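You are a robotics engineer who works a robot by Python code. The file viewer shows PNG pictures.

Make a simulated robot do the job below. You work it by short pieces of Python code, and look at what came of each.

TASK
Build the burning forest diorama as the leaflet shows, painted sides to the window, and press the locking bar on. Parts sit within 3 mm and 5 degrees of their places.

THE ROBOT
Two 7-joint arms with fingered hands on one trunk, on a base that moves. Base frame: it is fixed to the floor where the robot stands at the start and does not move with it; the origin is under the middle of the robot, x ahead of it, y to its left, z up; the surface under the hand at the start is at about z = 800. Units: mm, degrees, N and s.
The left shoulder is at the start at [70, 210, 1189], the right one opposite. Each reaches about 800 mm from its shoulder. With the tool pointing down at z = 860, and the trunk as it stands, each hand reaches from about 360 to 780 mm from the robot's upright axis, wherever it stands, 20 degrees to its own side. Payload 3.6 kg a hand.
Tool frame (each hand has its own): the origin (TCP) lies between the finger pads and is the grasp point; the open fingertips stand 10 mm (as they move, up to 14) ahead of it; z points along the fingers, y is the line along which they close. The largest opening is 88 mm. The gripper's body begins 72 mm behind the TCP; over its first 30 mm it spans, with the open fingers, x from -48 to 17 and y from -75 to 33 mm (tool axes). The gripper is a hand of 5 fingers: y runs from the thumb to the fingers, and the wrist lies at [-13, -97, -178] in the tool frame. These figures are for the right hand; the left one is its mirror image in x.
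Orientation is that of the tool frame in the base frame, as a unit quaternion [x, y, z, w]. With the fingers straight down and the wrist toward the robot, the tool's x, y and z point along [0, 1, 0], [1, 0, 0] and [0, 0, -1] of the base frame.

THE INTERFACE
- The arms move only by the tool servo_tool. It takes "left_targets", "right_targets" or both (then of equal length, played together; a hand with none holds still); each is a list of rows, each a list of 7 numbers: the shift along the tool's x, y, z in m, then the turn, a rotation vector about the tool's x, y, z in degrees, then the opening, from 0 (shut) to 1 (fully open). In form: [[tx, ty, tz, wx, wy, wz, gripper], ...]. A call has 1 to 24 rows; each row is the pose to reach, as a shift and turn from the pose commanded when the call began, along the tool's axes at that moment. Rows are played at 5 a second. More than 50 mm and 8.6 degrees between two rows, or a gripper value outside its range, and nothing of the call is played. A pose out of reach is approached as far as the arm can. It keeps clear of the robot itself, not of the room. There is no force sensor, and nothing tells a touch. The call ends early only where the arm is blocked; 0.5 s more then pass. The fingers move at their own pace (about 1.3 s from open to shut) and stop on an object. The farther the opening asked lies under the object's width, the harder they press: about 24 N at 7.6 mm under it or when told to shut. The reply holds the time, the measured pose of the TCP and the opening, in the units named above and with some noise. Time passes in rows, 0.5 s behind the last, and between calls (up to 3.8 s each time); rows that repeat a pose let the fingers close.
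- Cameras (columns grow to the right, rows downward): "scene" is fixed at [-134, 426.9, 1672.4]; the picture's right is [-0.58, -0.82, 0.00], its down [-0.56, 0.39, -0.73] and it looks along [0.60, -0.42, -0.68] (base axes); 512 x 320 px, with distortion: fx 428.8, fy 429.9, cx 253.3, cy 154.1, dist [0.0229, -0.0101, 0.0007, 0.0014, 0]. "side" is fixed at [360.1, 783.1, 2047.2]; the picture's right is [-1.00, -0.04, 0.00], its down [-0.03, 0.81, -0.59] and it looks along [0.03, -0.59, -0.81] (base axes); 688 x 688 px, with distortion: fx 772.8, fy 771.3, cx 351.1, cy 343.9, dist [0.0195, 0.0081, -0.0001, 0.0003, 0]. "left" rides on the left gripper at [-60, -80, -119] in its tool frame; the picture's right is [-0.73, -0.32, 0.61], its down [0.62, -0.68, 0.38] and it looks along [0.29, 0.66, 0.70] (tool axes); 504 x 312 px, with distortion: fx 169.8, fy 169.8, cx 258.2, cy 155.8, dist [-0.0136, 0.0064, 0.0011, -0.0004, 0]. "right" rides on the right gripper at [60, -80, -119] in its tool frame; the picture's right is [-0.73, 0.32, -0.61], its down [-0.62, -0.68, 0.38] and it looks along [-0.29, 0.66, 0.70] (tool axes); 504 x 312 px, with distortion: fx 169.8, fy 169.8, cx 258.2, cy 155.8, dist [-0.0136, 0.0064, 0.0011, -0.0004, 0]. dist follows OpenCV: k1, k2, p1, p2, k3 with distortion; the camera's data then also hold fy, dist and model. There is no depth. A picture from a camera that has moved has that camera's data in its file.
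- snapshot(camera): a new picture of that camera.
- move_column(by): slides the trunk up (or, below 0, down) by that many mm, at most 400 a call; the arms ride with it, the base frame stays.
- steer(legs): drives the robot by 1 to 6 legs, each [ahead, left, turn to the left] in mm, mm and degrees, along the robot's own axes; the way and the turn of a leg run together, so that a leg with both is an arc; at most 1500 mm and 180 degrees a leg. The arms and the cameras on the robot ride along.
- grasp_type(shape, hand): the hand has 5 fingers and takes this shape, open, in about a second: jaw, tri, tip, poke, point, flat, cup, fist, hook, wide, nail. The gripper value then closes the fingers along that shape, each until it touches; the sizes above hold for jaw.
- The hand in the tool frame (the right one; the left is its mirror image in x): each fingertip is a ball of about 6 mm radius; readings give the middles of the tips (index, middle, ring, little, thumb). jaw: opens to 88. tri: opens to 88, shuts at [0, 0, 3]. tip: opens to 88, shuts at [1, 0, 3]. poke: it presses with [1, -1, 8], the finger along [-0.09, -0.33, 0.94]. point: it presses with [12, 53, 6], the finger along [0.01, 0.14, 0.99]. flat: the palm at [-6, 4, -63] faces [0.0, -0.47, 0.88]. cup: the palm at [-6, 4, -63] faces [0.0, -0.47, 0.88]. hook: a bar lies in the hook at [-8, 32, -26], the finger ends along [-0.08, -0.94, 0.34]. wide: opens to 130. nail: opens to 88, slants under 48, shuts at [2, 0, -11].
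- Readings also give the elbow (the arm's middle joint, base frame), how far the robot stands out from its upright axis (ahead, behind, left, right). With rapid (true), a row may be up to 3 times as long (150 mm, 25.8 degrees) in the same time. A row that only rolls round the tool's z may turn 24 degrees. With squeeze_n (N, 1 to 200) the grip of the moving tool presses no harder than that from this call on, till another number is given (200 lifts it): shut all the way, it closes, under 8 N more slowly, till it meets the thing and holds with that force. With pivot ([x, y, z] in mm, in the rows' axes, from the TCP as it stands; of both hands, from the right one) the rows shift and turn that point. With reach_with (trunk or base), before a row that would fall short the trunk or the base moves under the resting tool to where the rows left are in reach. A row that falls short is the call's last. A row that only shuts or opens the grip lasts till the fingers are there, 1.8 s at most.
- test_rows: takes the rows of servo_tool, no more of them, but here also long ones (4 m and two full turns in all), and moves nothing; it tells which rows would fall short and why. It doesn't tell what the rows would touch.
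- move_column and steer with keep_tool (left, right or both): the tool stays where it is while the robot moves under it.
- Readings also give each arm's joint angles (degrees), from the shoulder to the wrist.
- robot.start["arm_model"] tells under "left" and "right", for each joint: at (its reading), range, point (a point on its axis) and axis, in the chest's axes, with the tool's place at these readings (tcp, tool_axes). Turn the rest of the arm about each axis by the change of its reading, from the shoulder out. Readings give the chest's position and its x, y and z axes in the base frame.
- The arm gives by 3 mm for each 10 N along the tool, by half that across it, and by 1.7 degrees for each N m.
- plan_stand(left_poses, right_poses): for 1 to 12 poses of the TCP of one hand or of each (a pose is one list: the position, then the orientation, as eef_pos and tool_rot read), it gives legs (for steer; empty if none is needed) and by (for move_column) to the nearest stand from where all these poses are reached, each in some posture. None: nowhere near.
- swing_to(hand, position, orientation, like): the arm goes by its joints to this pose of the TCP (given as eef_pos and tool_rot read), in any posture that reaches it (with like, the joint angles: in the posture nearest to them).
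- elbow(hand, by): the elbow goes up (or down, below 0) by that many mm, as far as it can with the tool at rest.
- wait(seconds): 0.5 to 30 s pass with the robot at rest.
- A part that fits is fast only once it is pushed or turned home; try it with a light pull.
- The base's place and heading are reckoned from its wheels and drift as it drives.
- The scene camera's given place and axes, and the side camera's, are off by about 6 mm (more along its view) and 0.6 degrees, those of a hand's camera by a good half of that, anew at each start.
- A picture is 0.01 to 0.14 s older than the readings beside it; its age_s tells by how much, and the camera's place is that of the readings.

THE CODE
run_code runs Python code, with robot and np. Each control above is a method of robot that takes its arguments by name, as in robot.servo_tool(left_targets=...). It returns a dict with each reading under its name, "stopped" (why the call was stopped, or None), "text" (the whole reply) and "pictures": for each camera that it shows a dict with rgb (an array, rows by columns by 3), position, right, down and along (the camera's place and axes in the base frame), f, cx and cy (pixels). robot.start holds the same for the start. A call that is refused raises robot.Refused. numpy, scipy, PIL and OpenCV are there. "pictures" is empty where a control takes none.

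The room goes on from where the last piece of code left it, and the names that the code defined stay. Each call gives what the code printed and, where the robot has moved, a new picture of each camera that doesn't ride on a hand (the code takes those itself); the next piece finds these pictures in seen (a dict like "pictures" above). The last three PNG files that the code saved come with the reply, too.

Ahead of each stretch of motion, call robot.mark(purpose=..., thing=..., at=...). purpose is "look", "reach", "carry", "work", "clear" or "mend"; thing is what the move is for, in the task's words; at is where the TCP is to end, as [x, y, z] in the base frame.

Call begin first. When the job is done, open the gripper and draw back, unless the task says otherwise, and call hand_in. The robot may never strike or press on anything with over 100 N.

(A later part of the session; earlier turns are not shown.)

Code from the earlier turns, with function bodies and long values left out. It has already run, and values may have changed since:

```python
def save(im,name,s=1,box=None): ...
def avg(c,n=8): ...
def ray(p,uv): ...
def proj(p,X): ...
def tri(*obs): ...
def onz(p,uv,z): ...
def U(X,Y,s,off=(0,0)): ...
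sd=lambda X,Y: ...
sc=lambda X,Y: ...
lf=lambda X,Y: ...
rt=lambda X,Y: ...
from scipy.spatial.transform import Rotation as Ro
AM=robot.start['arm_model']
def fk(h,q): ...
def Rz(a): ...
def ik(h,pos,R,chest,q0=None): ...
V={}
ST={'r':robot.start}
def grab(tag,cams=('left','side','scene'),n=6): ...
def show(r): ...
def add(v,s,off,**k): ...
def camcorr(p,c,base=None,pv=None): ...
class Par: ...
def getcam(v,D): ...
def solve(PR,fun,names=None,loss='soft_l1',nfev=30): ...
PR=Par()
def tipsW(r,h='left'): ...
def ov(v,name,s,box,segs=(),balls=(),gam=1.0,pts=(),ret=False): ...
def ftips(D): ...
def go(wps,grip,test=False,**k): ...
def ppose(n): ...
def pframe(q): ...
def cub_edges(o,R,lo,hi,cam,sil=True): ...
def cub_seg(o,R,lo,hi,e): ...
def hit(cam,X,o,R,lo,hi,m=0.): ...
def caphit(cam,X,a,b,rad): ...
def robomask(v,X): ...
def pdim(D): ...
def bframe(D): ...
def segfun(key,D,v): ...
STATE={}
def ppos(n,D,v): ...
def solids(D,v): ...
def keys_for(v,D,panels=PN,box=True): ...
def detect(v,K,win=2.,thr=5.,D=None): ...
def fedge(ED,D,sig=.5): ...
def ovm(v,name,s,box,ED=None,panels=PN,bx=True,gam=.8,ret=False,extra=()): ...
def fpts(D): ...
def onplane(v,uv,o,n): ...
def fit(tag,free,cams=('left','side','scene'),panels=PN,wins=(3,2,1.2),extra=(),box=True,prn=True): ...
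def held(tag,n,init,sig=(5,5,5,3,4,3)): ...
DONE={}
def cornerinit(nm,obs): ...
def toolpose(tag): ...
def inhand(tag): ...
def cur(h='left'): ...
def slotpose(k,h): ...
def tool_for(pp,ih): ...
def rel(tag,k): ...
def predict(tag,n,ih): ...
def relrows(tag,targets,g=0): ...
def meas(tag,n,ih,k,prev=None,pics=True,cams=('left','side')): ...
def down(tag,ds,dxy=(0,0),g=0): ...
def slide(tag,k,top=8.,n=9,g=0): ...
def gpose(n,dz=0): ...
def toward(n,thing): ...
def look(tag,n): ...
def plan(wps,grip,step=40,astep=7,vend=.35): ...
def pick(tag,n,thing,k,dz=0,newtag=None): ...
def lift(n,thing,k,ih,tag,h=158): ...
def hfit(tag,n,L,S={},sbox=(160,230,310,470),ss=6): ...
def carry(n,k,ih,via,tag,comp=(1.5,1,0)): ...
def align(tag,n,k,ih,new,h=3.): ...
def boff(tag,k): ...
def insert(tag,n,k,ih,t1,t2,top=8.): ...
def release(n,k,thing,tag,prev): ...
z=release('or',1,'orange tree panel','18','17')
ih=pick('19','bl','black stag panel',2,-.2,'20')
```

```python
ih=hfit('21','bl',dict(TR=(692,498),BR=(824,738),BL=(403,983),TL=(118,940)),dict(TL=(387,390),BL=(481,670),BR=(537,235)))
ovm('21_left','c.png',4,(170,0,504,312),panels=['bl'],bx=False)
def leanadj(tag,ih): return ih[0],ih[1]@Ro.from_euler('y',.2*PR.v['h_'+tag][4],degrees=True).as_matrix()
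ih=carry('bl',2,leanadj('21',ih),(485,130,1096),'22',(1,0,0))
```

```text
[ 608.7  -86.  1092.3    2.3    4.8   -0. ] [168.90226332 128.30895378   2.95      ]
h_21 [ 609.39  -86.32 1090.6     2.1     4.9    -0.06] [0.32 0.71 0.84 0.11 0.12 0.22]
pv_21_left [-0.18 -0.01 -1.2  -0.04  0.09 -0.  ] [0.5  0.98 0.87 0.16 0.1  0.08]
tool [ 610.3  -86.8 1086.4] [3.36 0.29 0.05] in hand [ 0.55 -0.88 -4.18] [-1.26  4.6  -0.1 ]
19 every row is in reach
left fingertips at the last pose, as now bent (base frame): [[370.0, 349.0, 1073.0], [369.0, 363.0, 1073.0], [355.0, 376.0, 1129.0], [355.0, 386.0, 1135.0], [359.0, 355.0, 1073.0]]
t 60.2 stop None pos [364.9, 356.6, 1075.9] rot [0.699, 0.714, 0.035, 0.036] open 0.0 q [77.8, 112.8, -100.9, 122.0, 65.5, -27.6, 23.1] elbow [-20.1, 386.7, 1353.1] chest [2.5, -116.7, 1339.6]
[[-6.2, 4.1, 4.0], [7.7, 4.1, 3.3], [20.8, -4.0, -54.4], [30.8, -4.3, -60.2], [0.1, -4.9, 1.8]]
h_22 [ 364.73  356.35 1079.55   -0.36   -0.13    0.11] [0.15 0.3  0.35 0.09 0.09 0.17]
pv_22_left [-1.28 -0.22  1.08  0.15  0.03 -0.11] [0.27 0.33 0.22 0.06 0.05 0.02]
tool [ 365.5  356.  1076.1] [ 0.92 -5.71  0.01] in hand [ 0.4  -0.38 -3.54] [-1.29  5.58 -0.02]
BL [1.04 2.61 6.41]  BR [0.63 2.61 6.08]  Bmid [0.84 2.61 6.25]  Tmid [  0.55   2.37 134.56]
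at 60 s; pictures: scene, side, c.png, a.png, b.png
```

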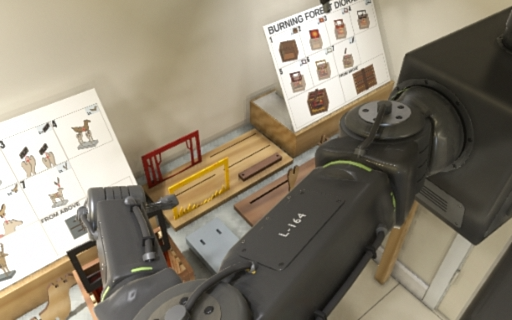

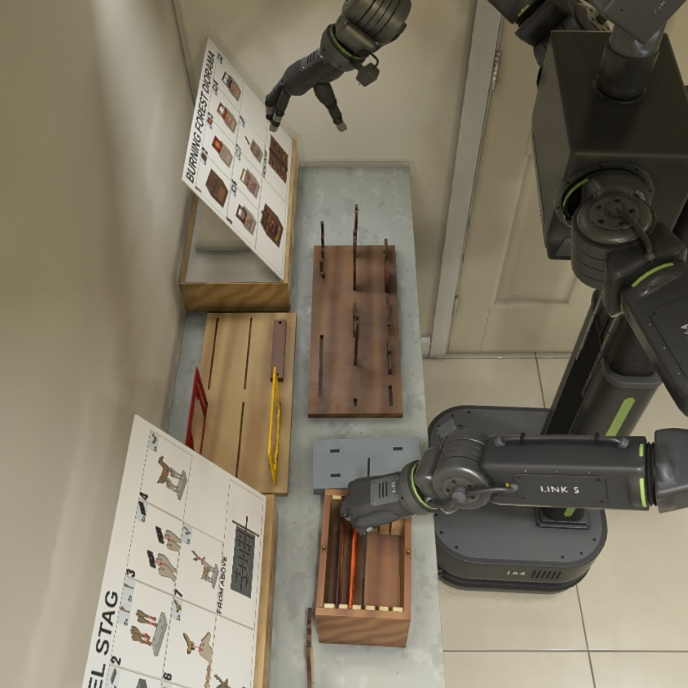

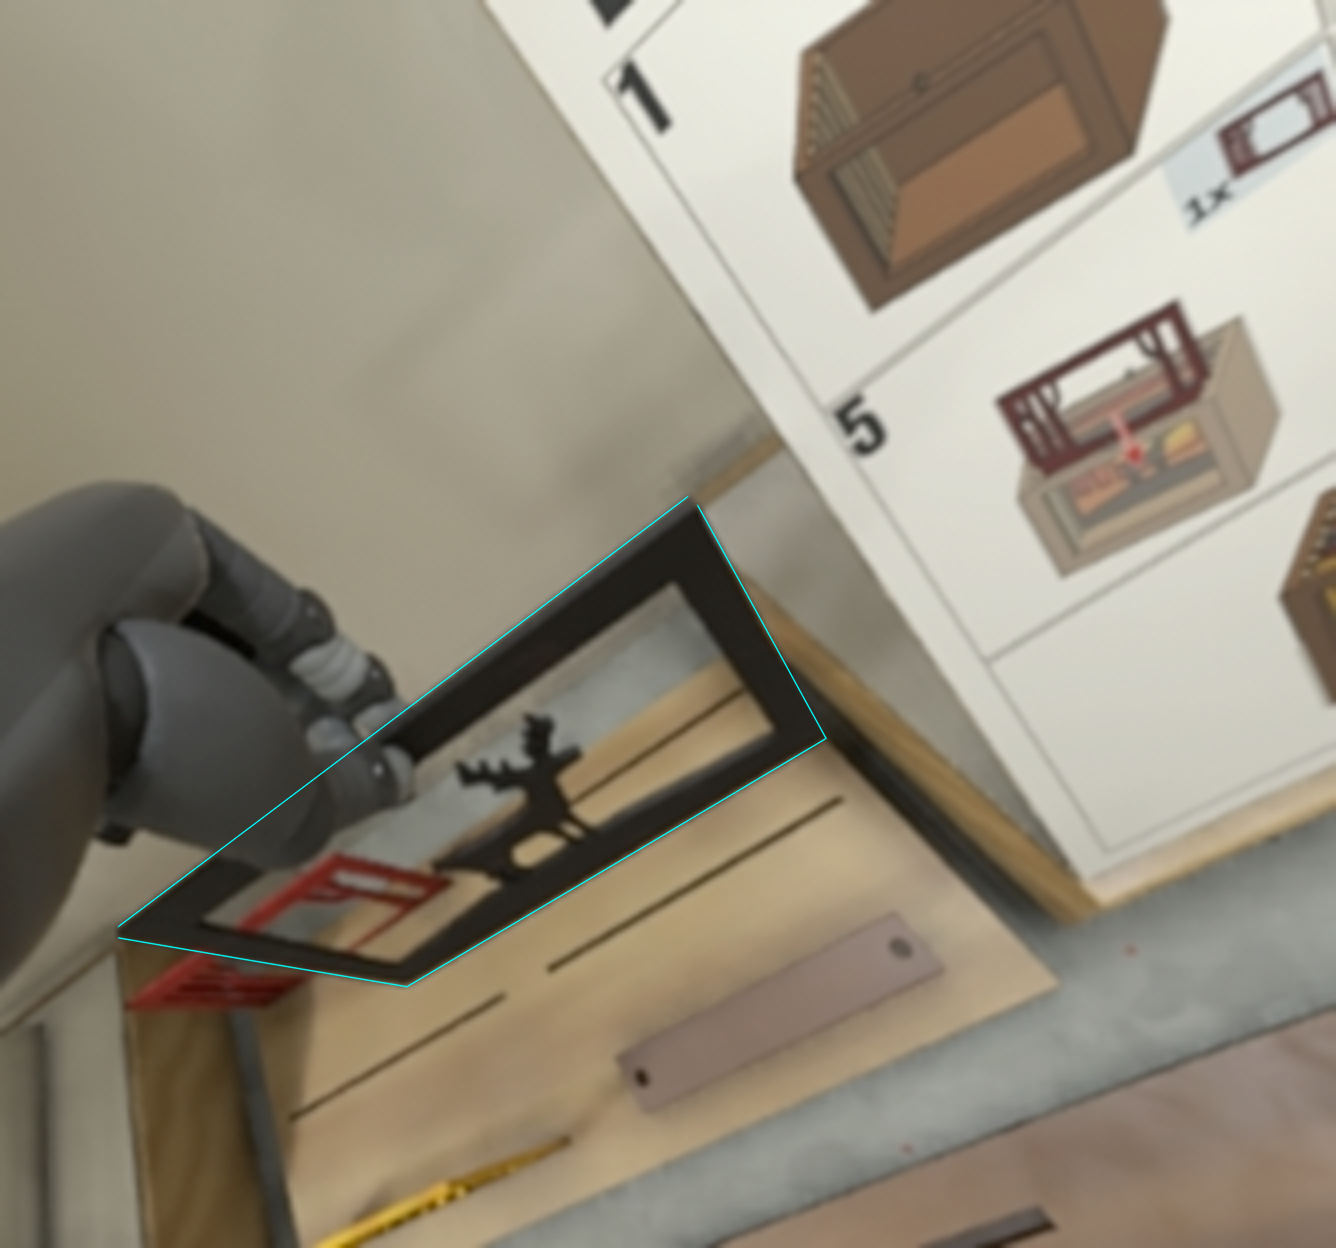

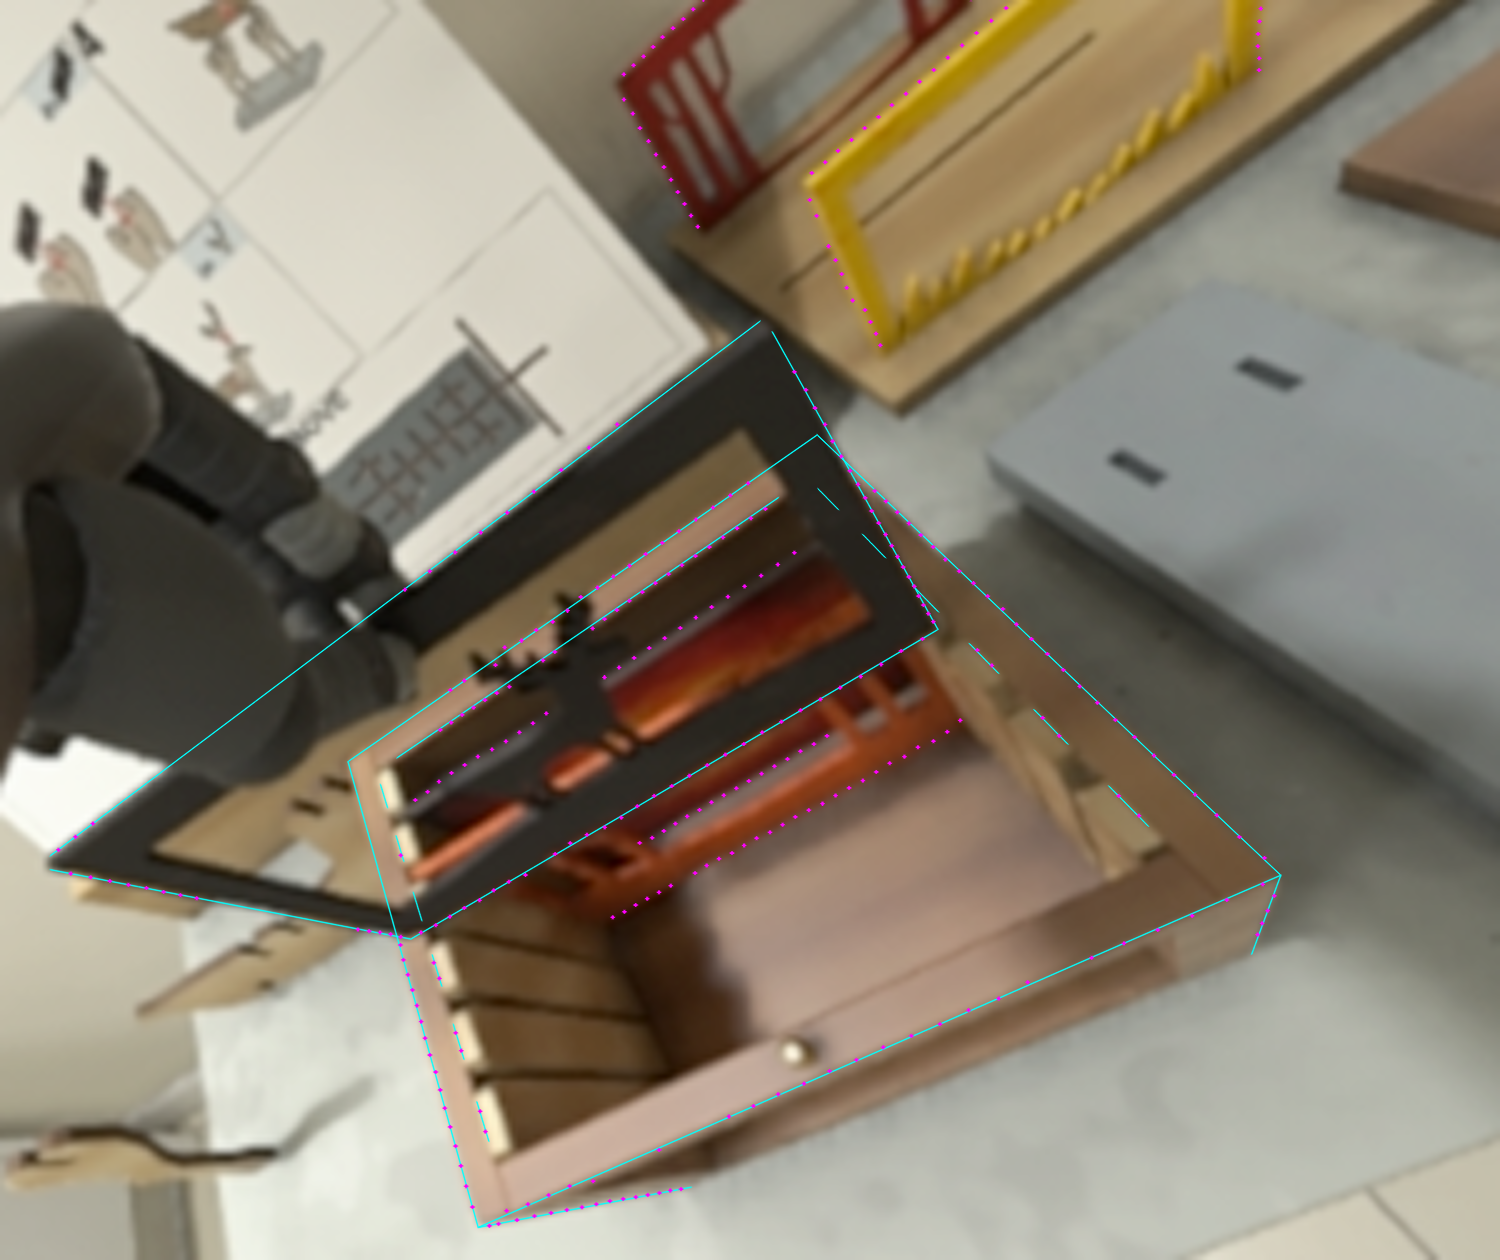

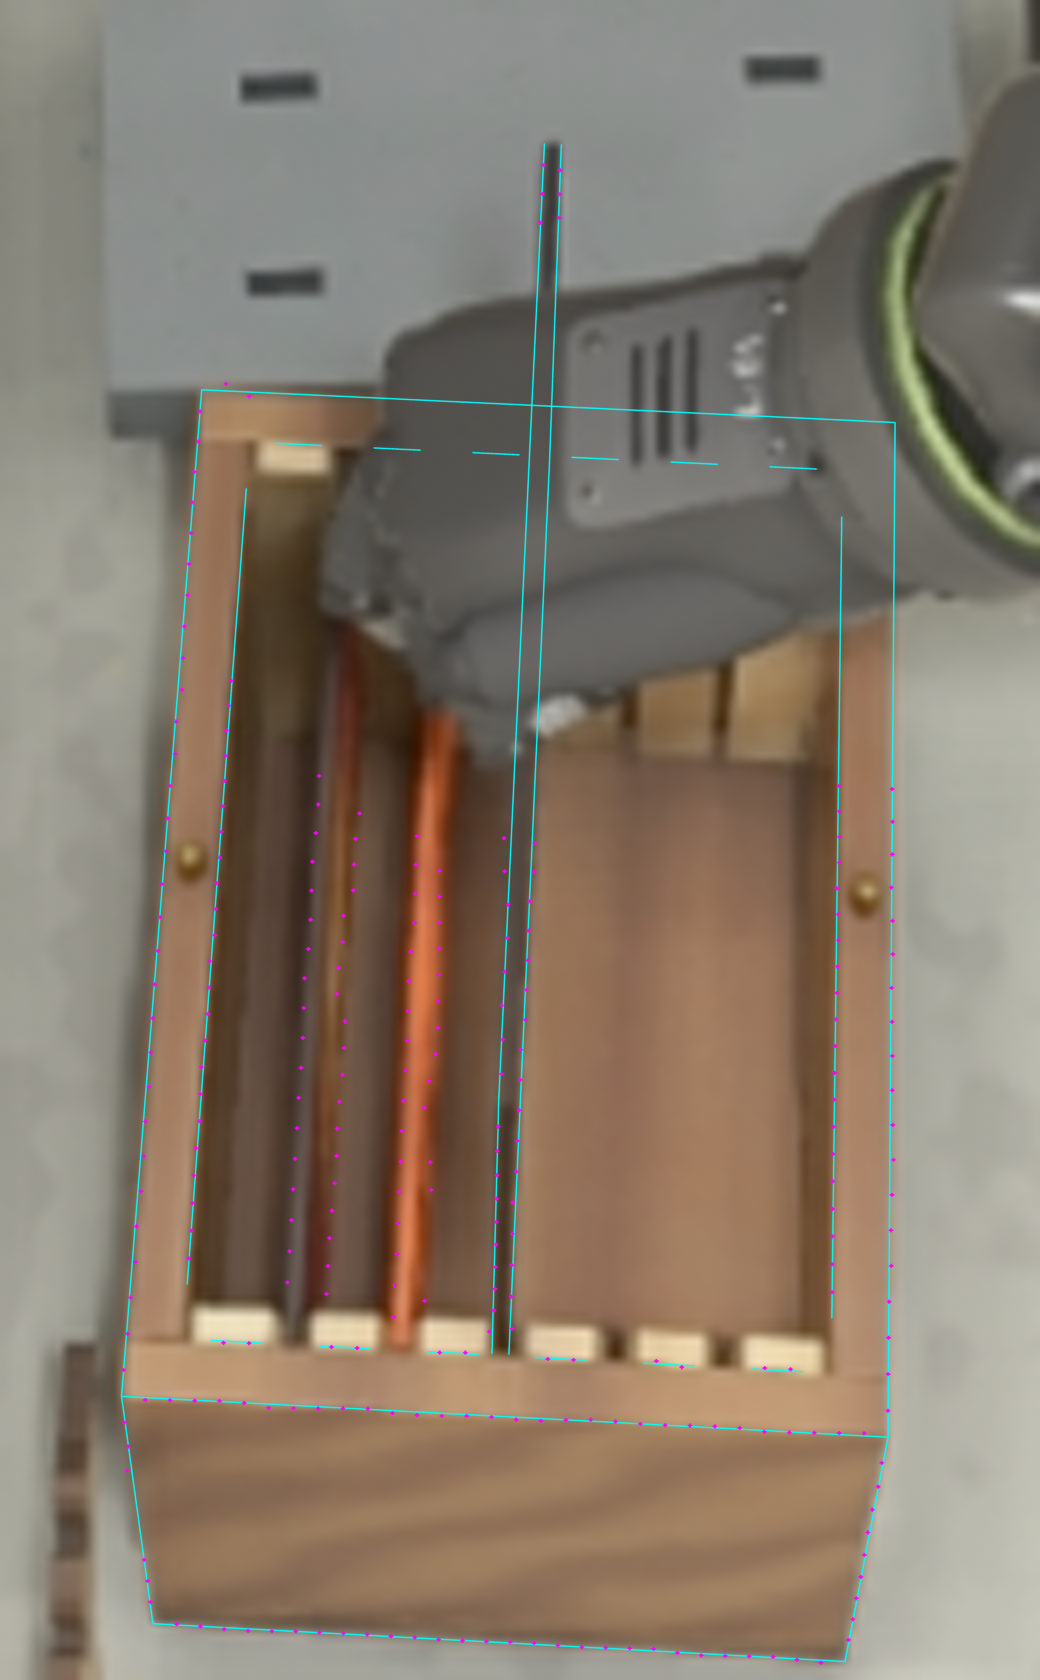

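```python
ih=align('22','bl',2,ih,'23')
print(robot.test_rows(left_targets=down('23',np.linspace(10,124,12)))['text'])
def follow(q0,T,R,dzs,chest):
    q=np.array(q0,float);m=AM['left']
    p0,R0,_=fk('left',q)
    for dz in dzs:
        for it in range(6):
            p,Rr,_=fk('left',q);e=np.r_[p0+[0,0,-dz]-p,Ro.from_matrix(R0@Rr.T).as_rotvec()*200]
            J=np.zeros((6,7))
            for j in range(7):
                d=np.zeros(7);d[j]=.01;p2,R2,_=fk('left',q+d);J[:,j]=np.r_[p2-p,Ro.from_matrix(R2@Rr.T).as_rotvec()*200]/.01
            q=q+np.linalg.pinv(J)@e
        if dz%20<1e-6: print(dz,q.round(0))
follow(ST['r']['left_joint angles'],0,0,np.arange(2,126,2),0)
```

```text
t 61.7 stop None pos [365.1, 351.9, 1071.7] rot [0.7, 0.713, 0.035, 0.034] open 0.0 q [78.1, 112.7, -101.9, 122.6, 63.1, -27.4, 25.2] elbow [-21.9, 386.5, 1351.7] chest [2.5, -116.8, 1339.6]
h_23 [ 363.89  352.7  1075.97   -0.61    0.04   -0.01] [0.16 0.29 0.35 0.09 0.09 0.16]
pv_23_left [-0.13 -0.68  0.43  0.25 -0.04 -0.14] [0.25 0.3  0.21 0.06 0.05 0.02]
tool [ 364.6  352.2 1072.3] [ 0.96 -5.66  0.04] in hand [ 0.46 -0.32 -3.74] [-1.59  5.69 -0.21]
BL [ 0.21 -1.32  2.65]  BR [-0.93 -1.31  2.68]  Bmid [-0.36 -1.31  2.67]  Tmid [ -0.28  -1.29 130.97]  
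every row is in reach
left fingertips at the last pose, as now bent (base frame): [[369.0, 345.0, 946.0], [369.0, 360.0, 945.0], [355.0, 373.0, 1002.0], [354.0, 383.0, 1007.0], [360.0, 352.0, 946.0]]
20 [  79.  111. -106.  121.   58.  -25.   29.]
40 [  80.  109. -111.  119.   52.  -22.   33.]
60 [  83.  108. -117.  117.   46.  -20.   38.]
80 [  87.  106. -124.  115.   39.  -18.   44.]
100 [  93.  104. -132.  113.   31.  -17.   51.]
120 [ 101.  103. -142.  110.   23.  -15.   58.]
at 62 s; pictures: scene, side, a.png, b.png
```

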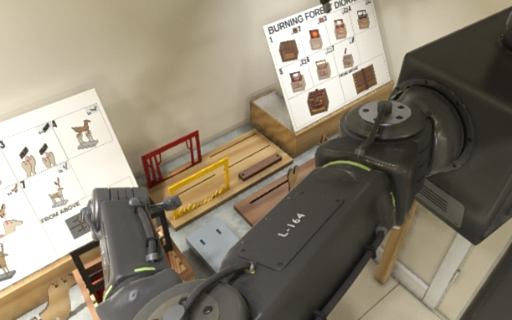

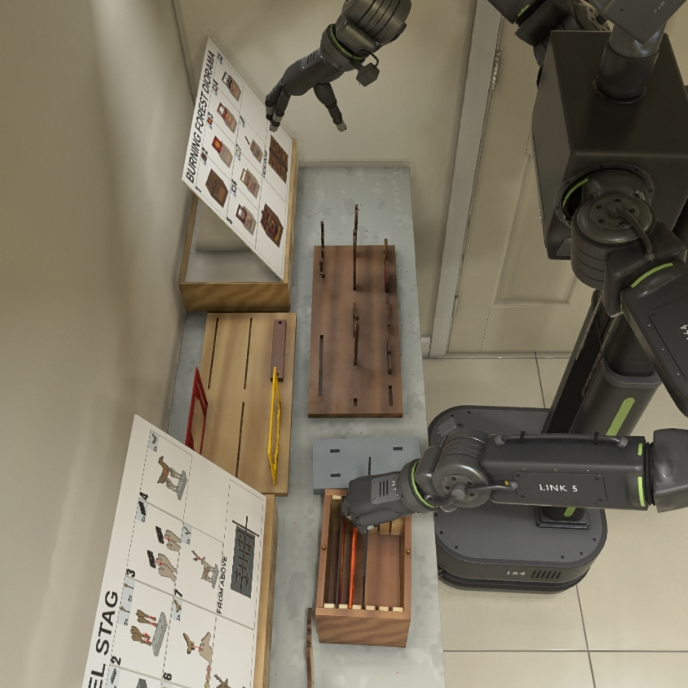

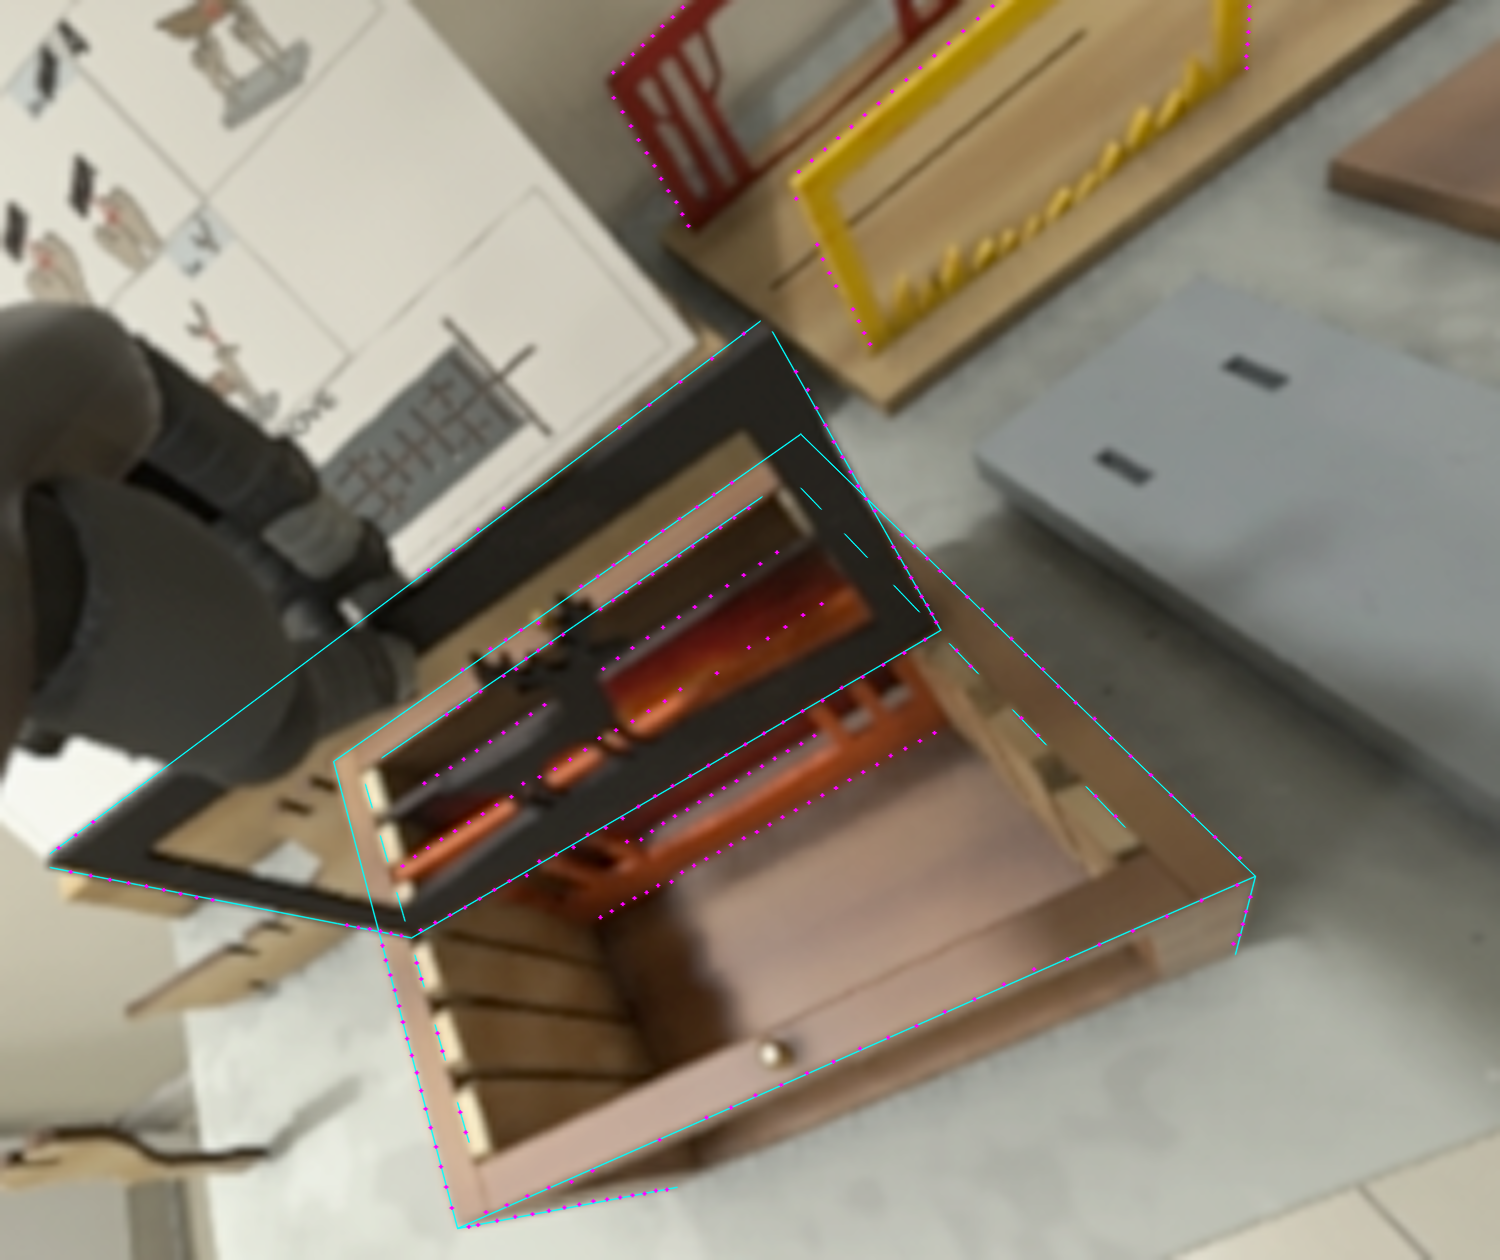

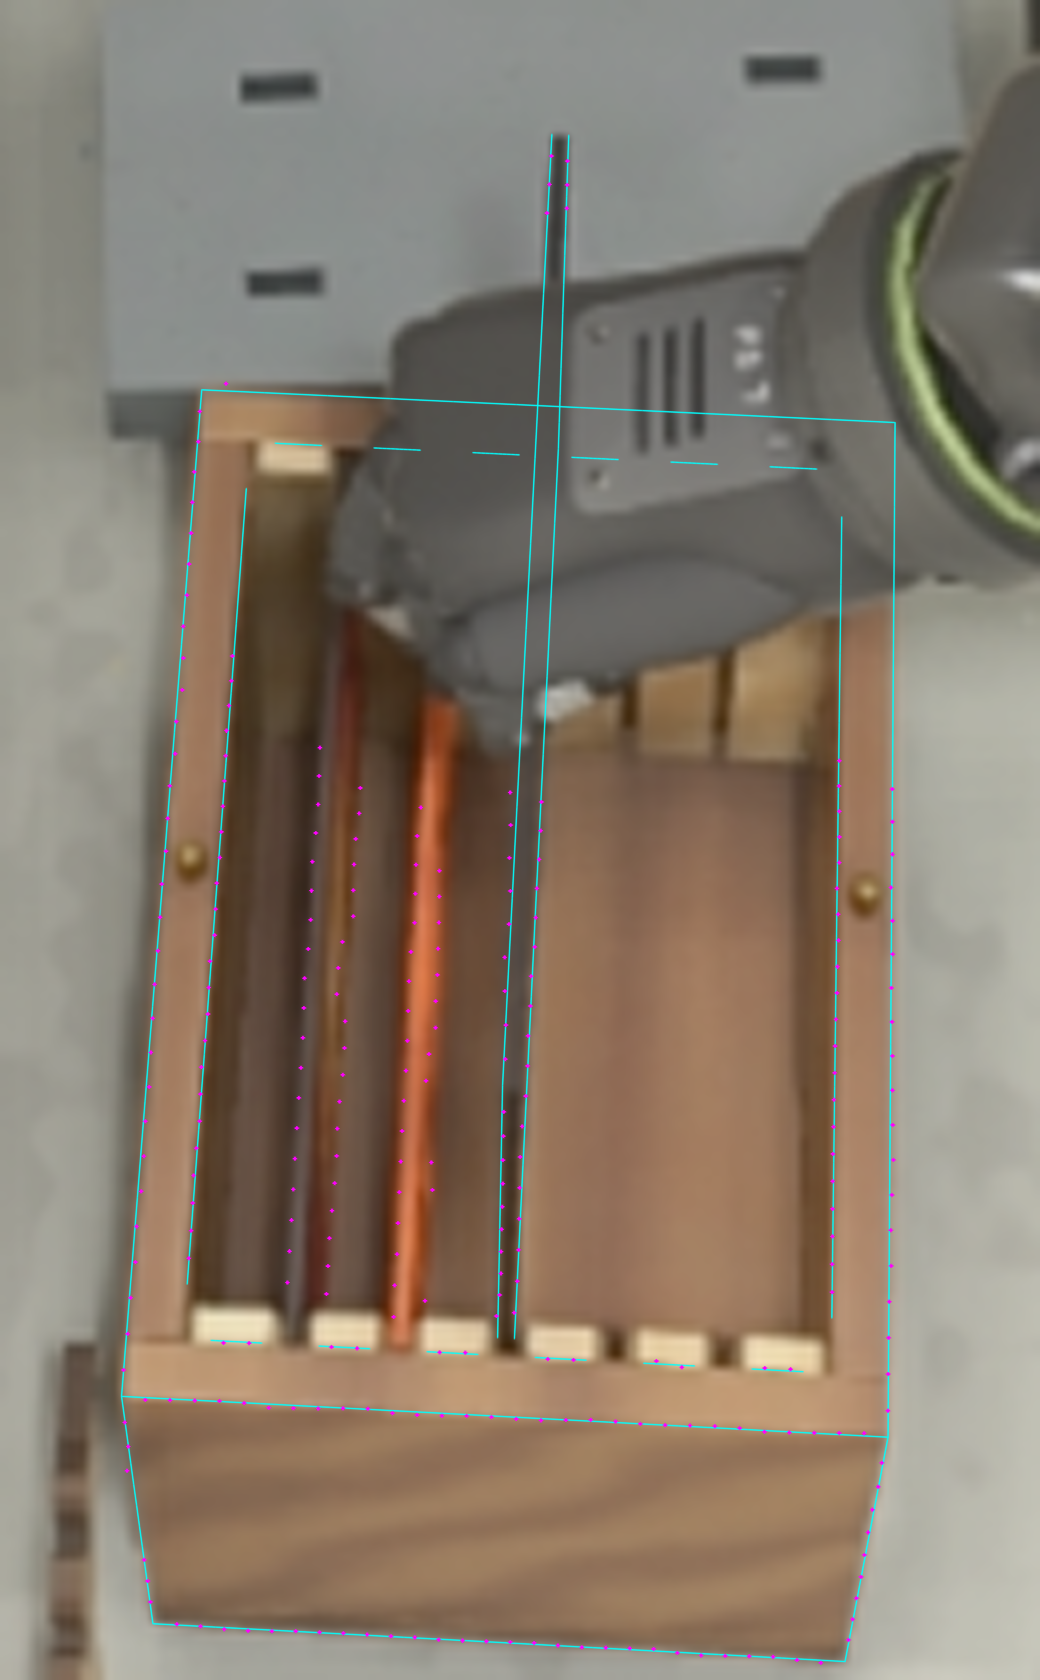

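```python
Tt,Rt=tool_for(slotpose(2,1.8),ih);T,R=toolpose('23')
r=robot.servo_tool(left_targets=relrows('23',[(T+(Tt-T)*[.8,.85,1],Rt)]));show(r)
ih=meas('24','bl',ih,2,'23',pics=False)
```

```text
t 62.5 stop None pos [364.6, 353.4, 1071.6] rot [0.696, 0.716, 0.034, 0.035] open 0.0 q [78.8, 112.9, -101.8, 122.7, 63.5, -28.2, 25.2] elbow [-23.8, 382.3, 1348.6] chest [2.2, -118.1, 1336.3]
h_24 [ 363.62  353.08 1076.61    0.34    0.56   -1.89] [0.21 0.35 0.44 0.14 0.14 0.21]
pv_24_left [ 0.78 -0.63  0.85  0.29 -0.02 -0.1 ] [0.28 0.31 0.21 0.06 0.06 0.02]
tool [ 364.5  353.1 1072.3] [ 1.44 -5.65  0.03] in hand [-0.02 -0.4  -4.42] [-1.12  6.21 -2.03]
BL [-2.62 -5.19  0.61]  BR [-0.91 -5.09  6.17]  Bmid [-1.77 -5.14  3.39]  Tmid [ -0.55  -0.9  131.62]
at 63 s; pictures: scene, side
```

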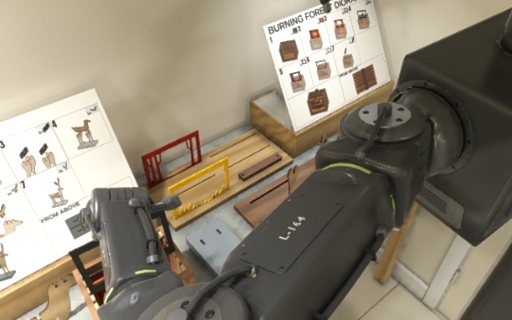

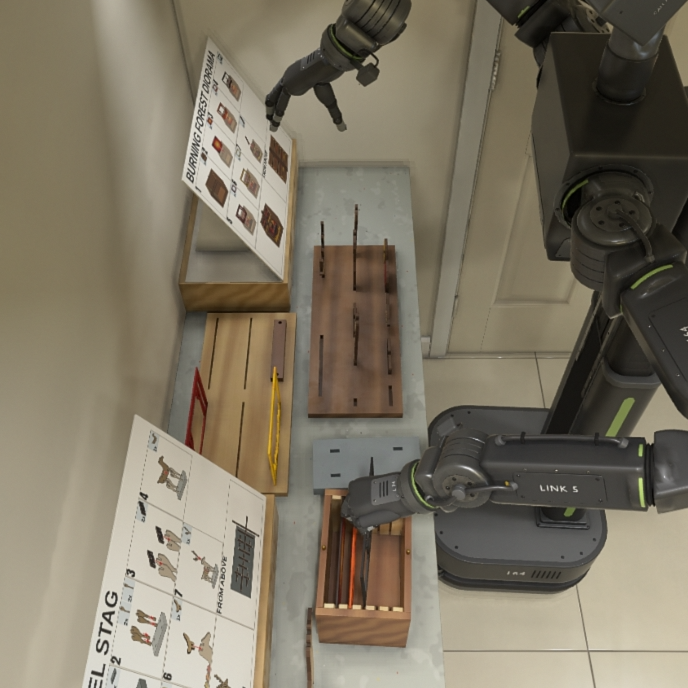

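```python
ovm('24_left','a.png',4,(170,0,504,312),panels=['bl']);save(V['24_side'],'b.png',8,(300,440,430,650));save(V['24_left'],'c.png',6,(190,100,450,300))
print(ST['r']['left_fingertips'],ST['r']['trunk travel left (down, up)'])
```

```text
[[-8.3, 3.2, 2.9], [8.6, 5.3, 3.4], [20.4, -3.6, -54.7], [30.8, -4.3, -60.2], [0.4, -4.3, 1.5]] [-875.0, 65.0]
at 63 s; pictures: a.png, b.png, c.png
```

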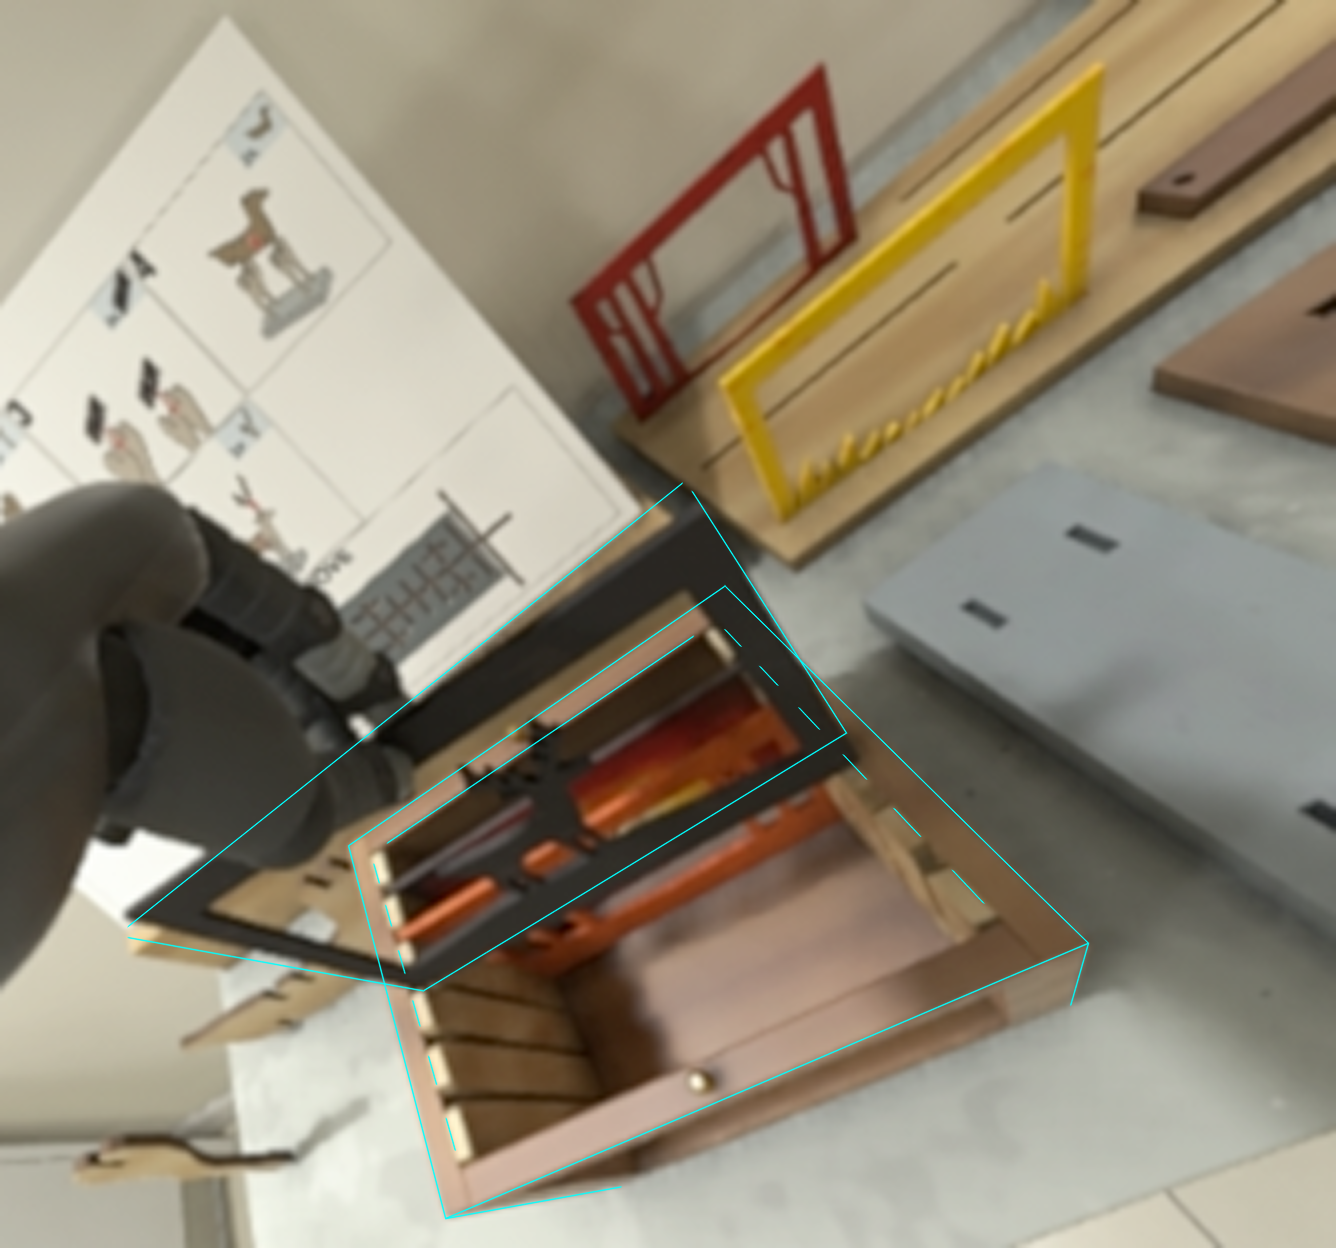

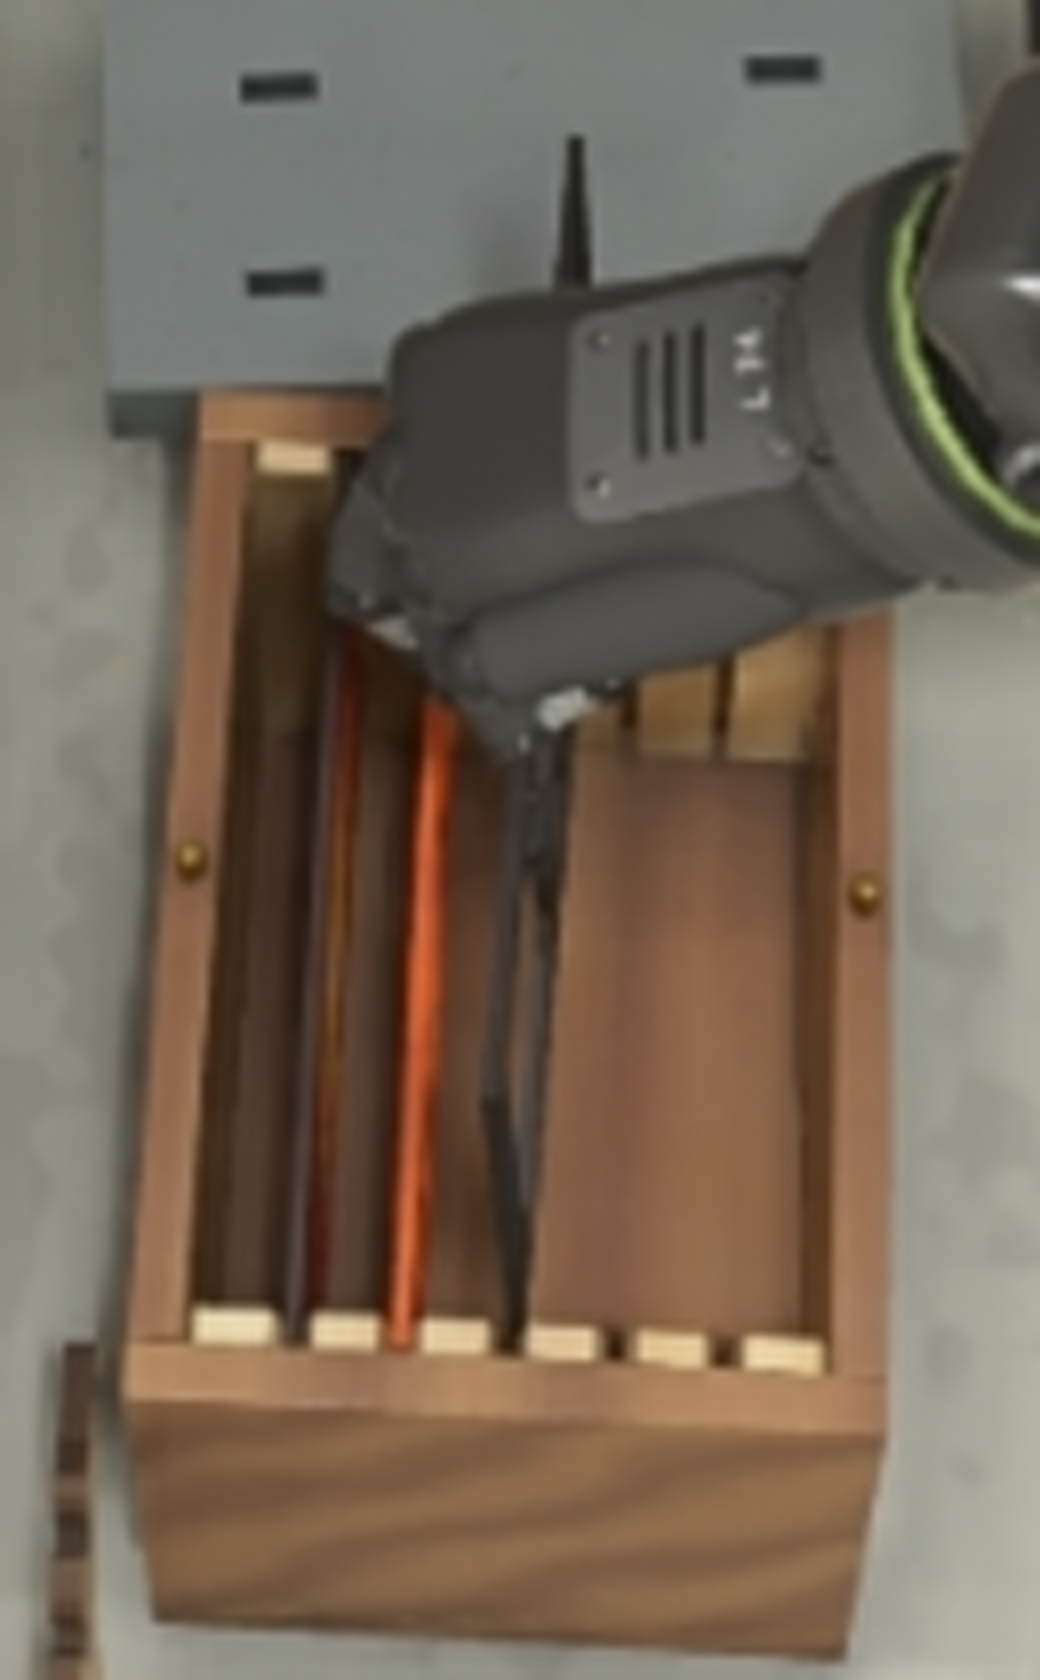

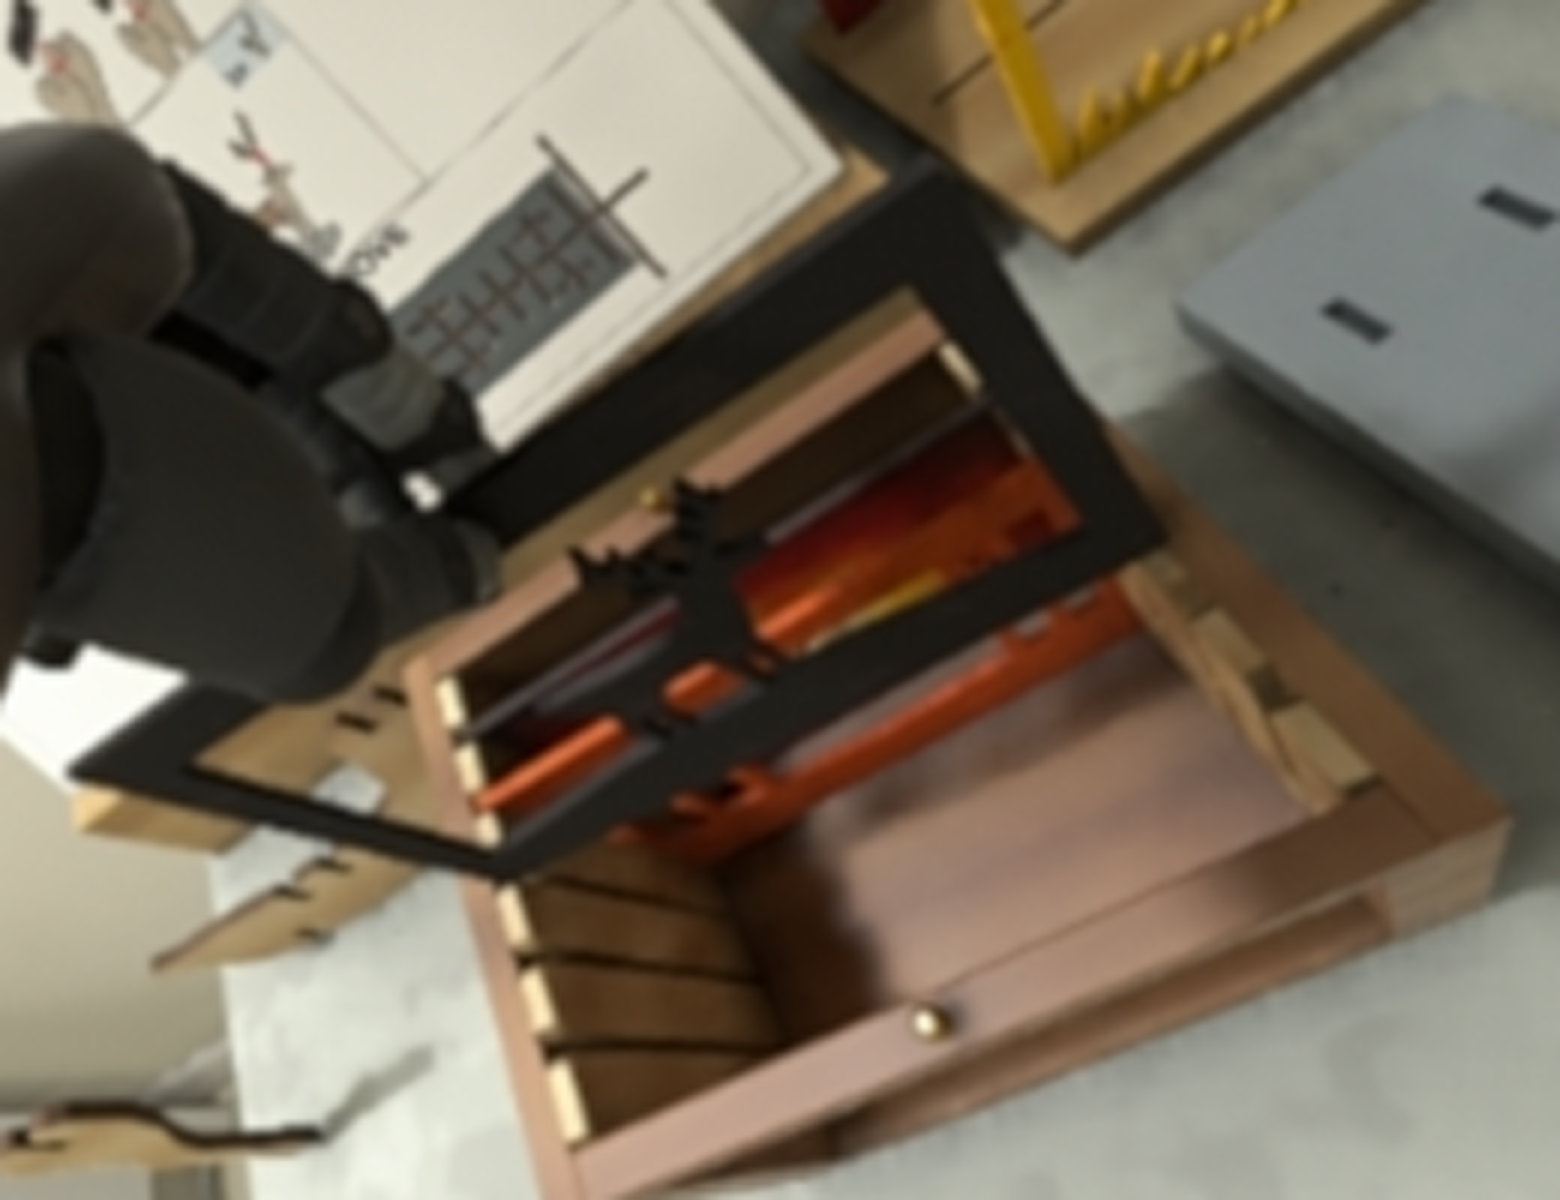

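```python
PR.prior['h_24']=(PR.v['h_24'].copy(),np.array([6,6,6,8,10,8.]))
cornerinit('h_24',[('24_left',k,U(*xy,6,(190,100))) for k,xy in dict(TR=(940,160),BR=(1168,538),BL=(497,882),TL=(70,772)).items()]+[('24_side',k,U(*xy,8,(300,440))) for k,xy in dict(TR=(575,136),TL=(492,1100)).items()])
ED=fit('24',['h_24'],cams=('left','side'),wins=(2,1.2,1.));ih=inhand('24');rel('24',2)
ovm('24_left','a.png',6,(190,100,450,300),ED,panels=['bl'],gam=.6);ovm('24_side','b.png',8,(300,440,430,650),ED,panels=['bl'])
```

```text
[ 363.8  353.1 1075.5   -2.7    2.4   -0.9] [168.90950388 128.27640136   2.95      ]
h_24 [ 364.24  353.52 1075.64   -2.79    2.43   -1.29] [0.16 0.29 0.37 0.1  0.09 0.17]
pv_24_left [ 0.89 -0.57  0.86  0.27 -0.01 -0.1 ] [0.27 0.3  0.21 0.06 0.06 0.02]
tool [ 364.5  353.2 1072.2] [ 1.45 -5.63  0.01] in hand [ 0.36  0.06 -3.42] [-4.28  8.05 -1.73]
BL [-1.8  -3.21  0.62]  BR [-9.21 -3.01  4.42]  Bmid [-5.5  -3.11  2.52]  Tmid [  0.07  -0.47 130.64]
at 63 s; pictures: a.png, b.png
```

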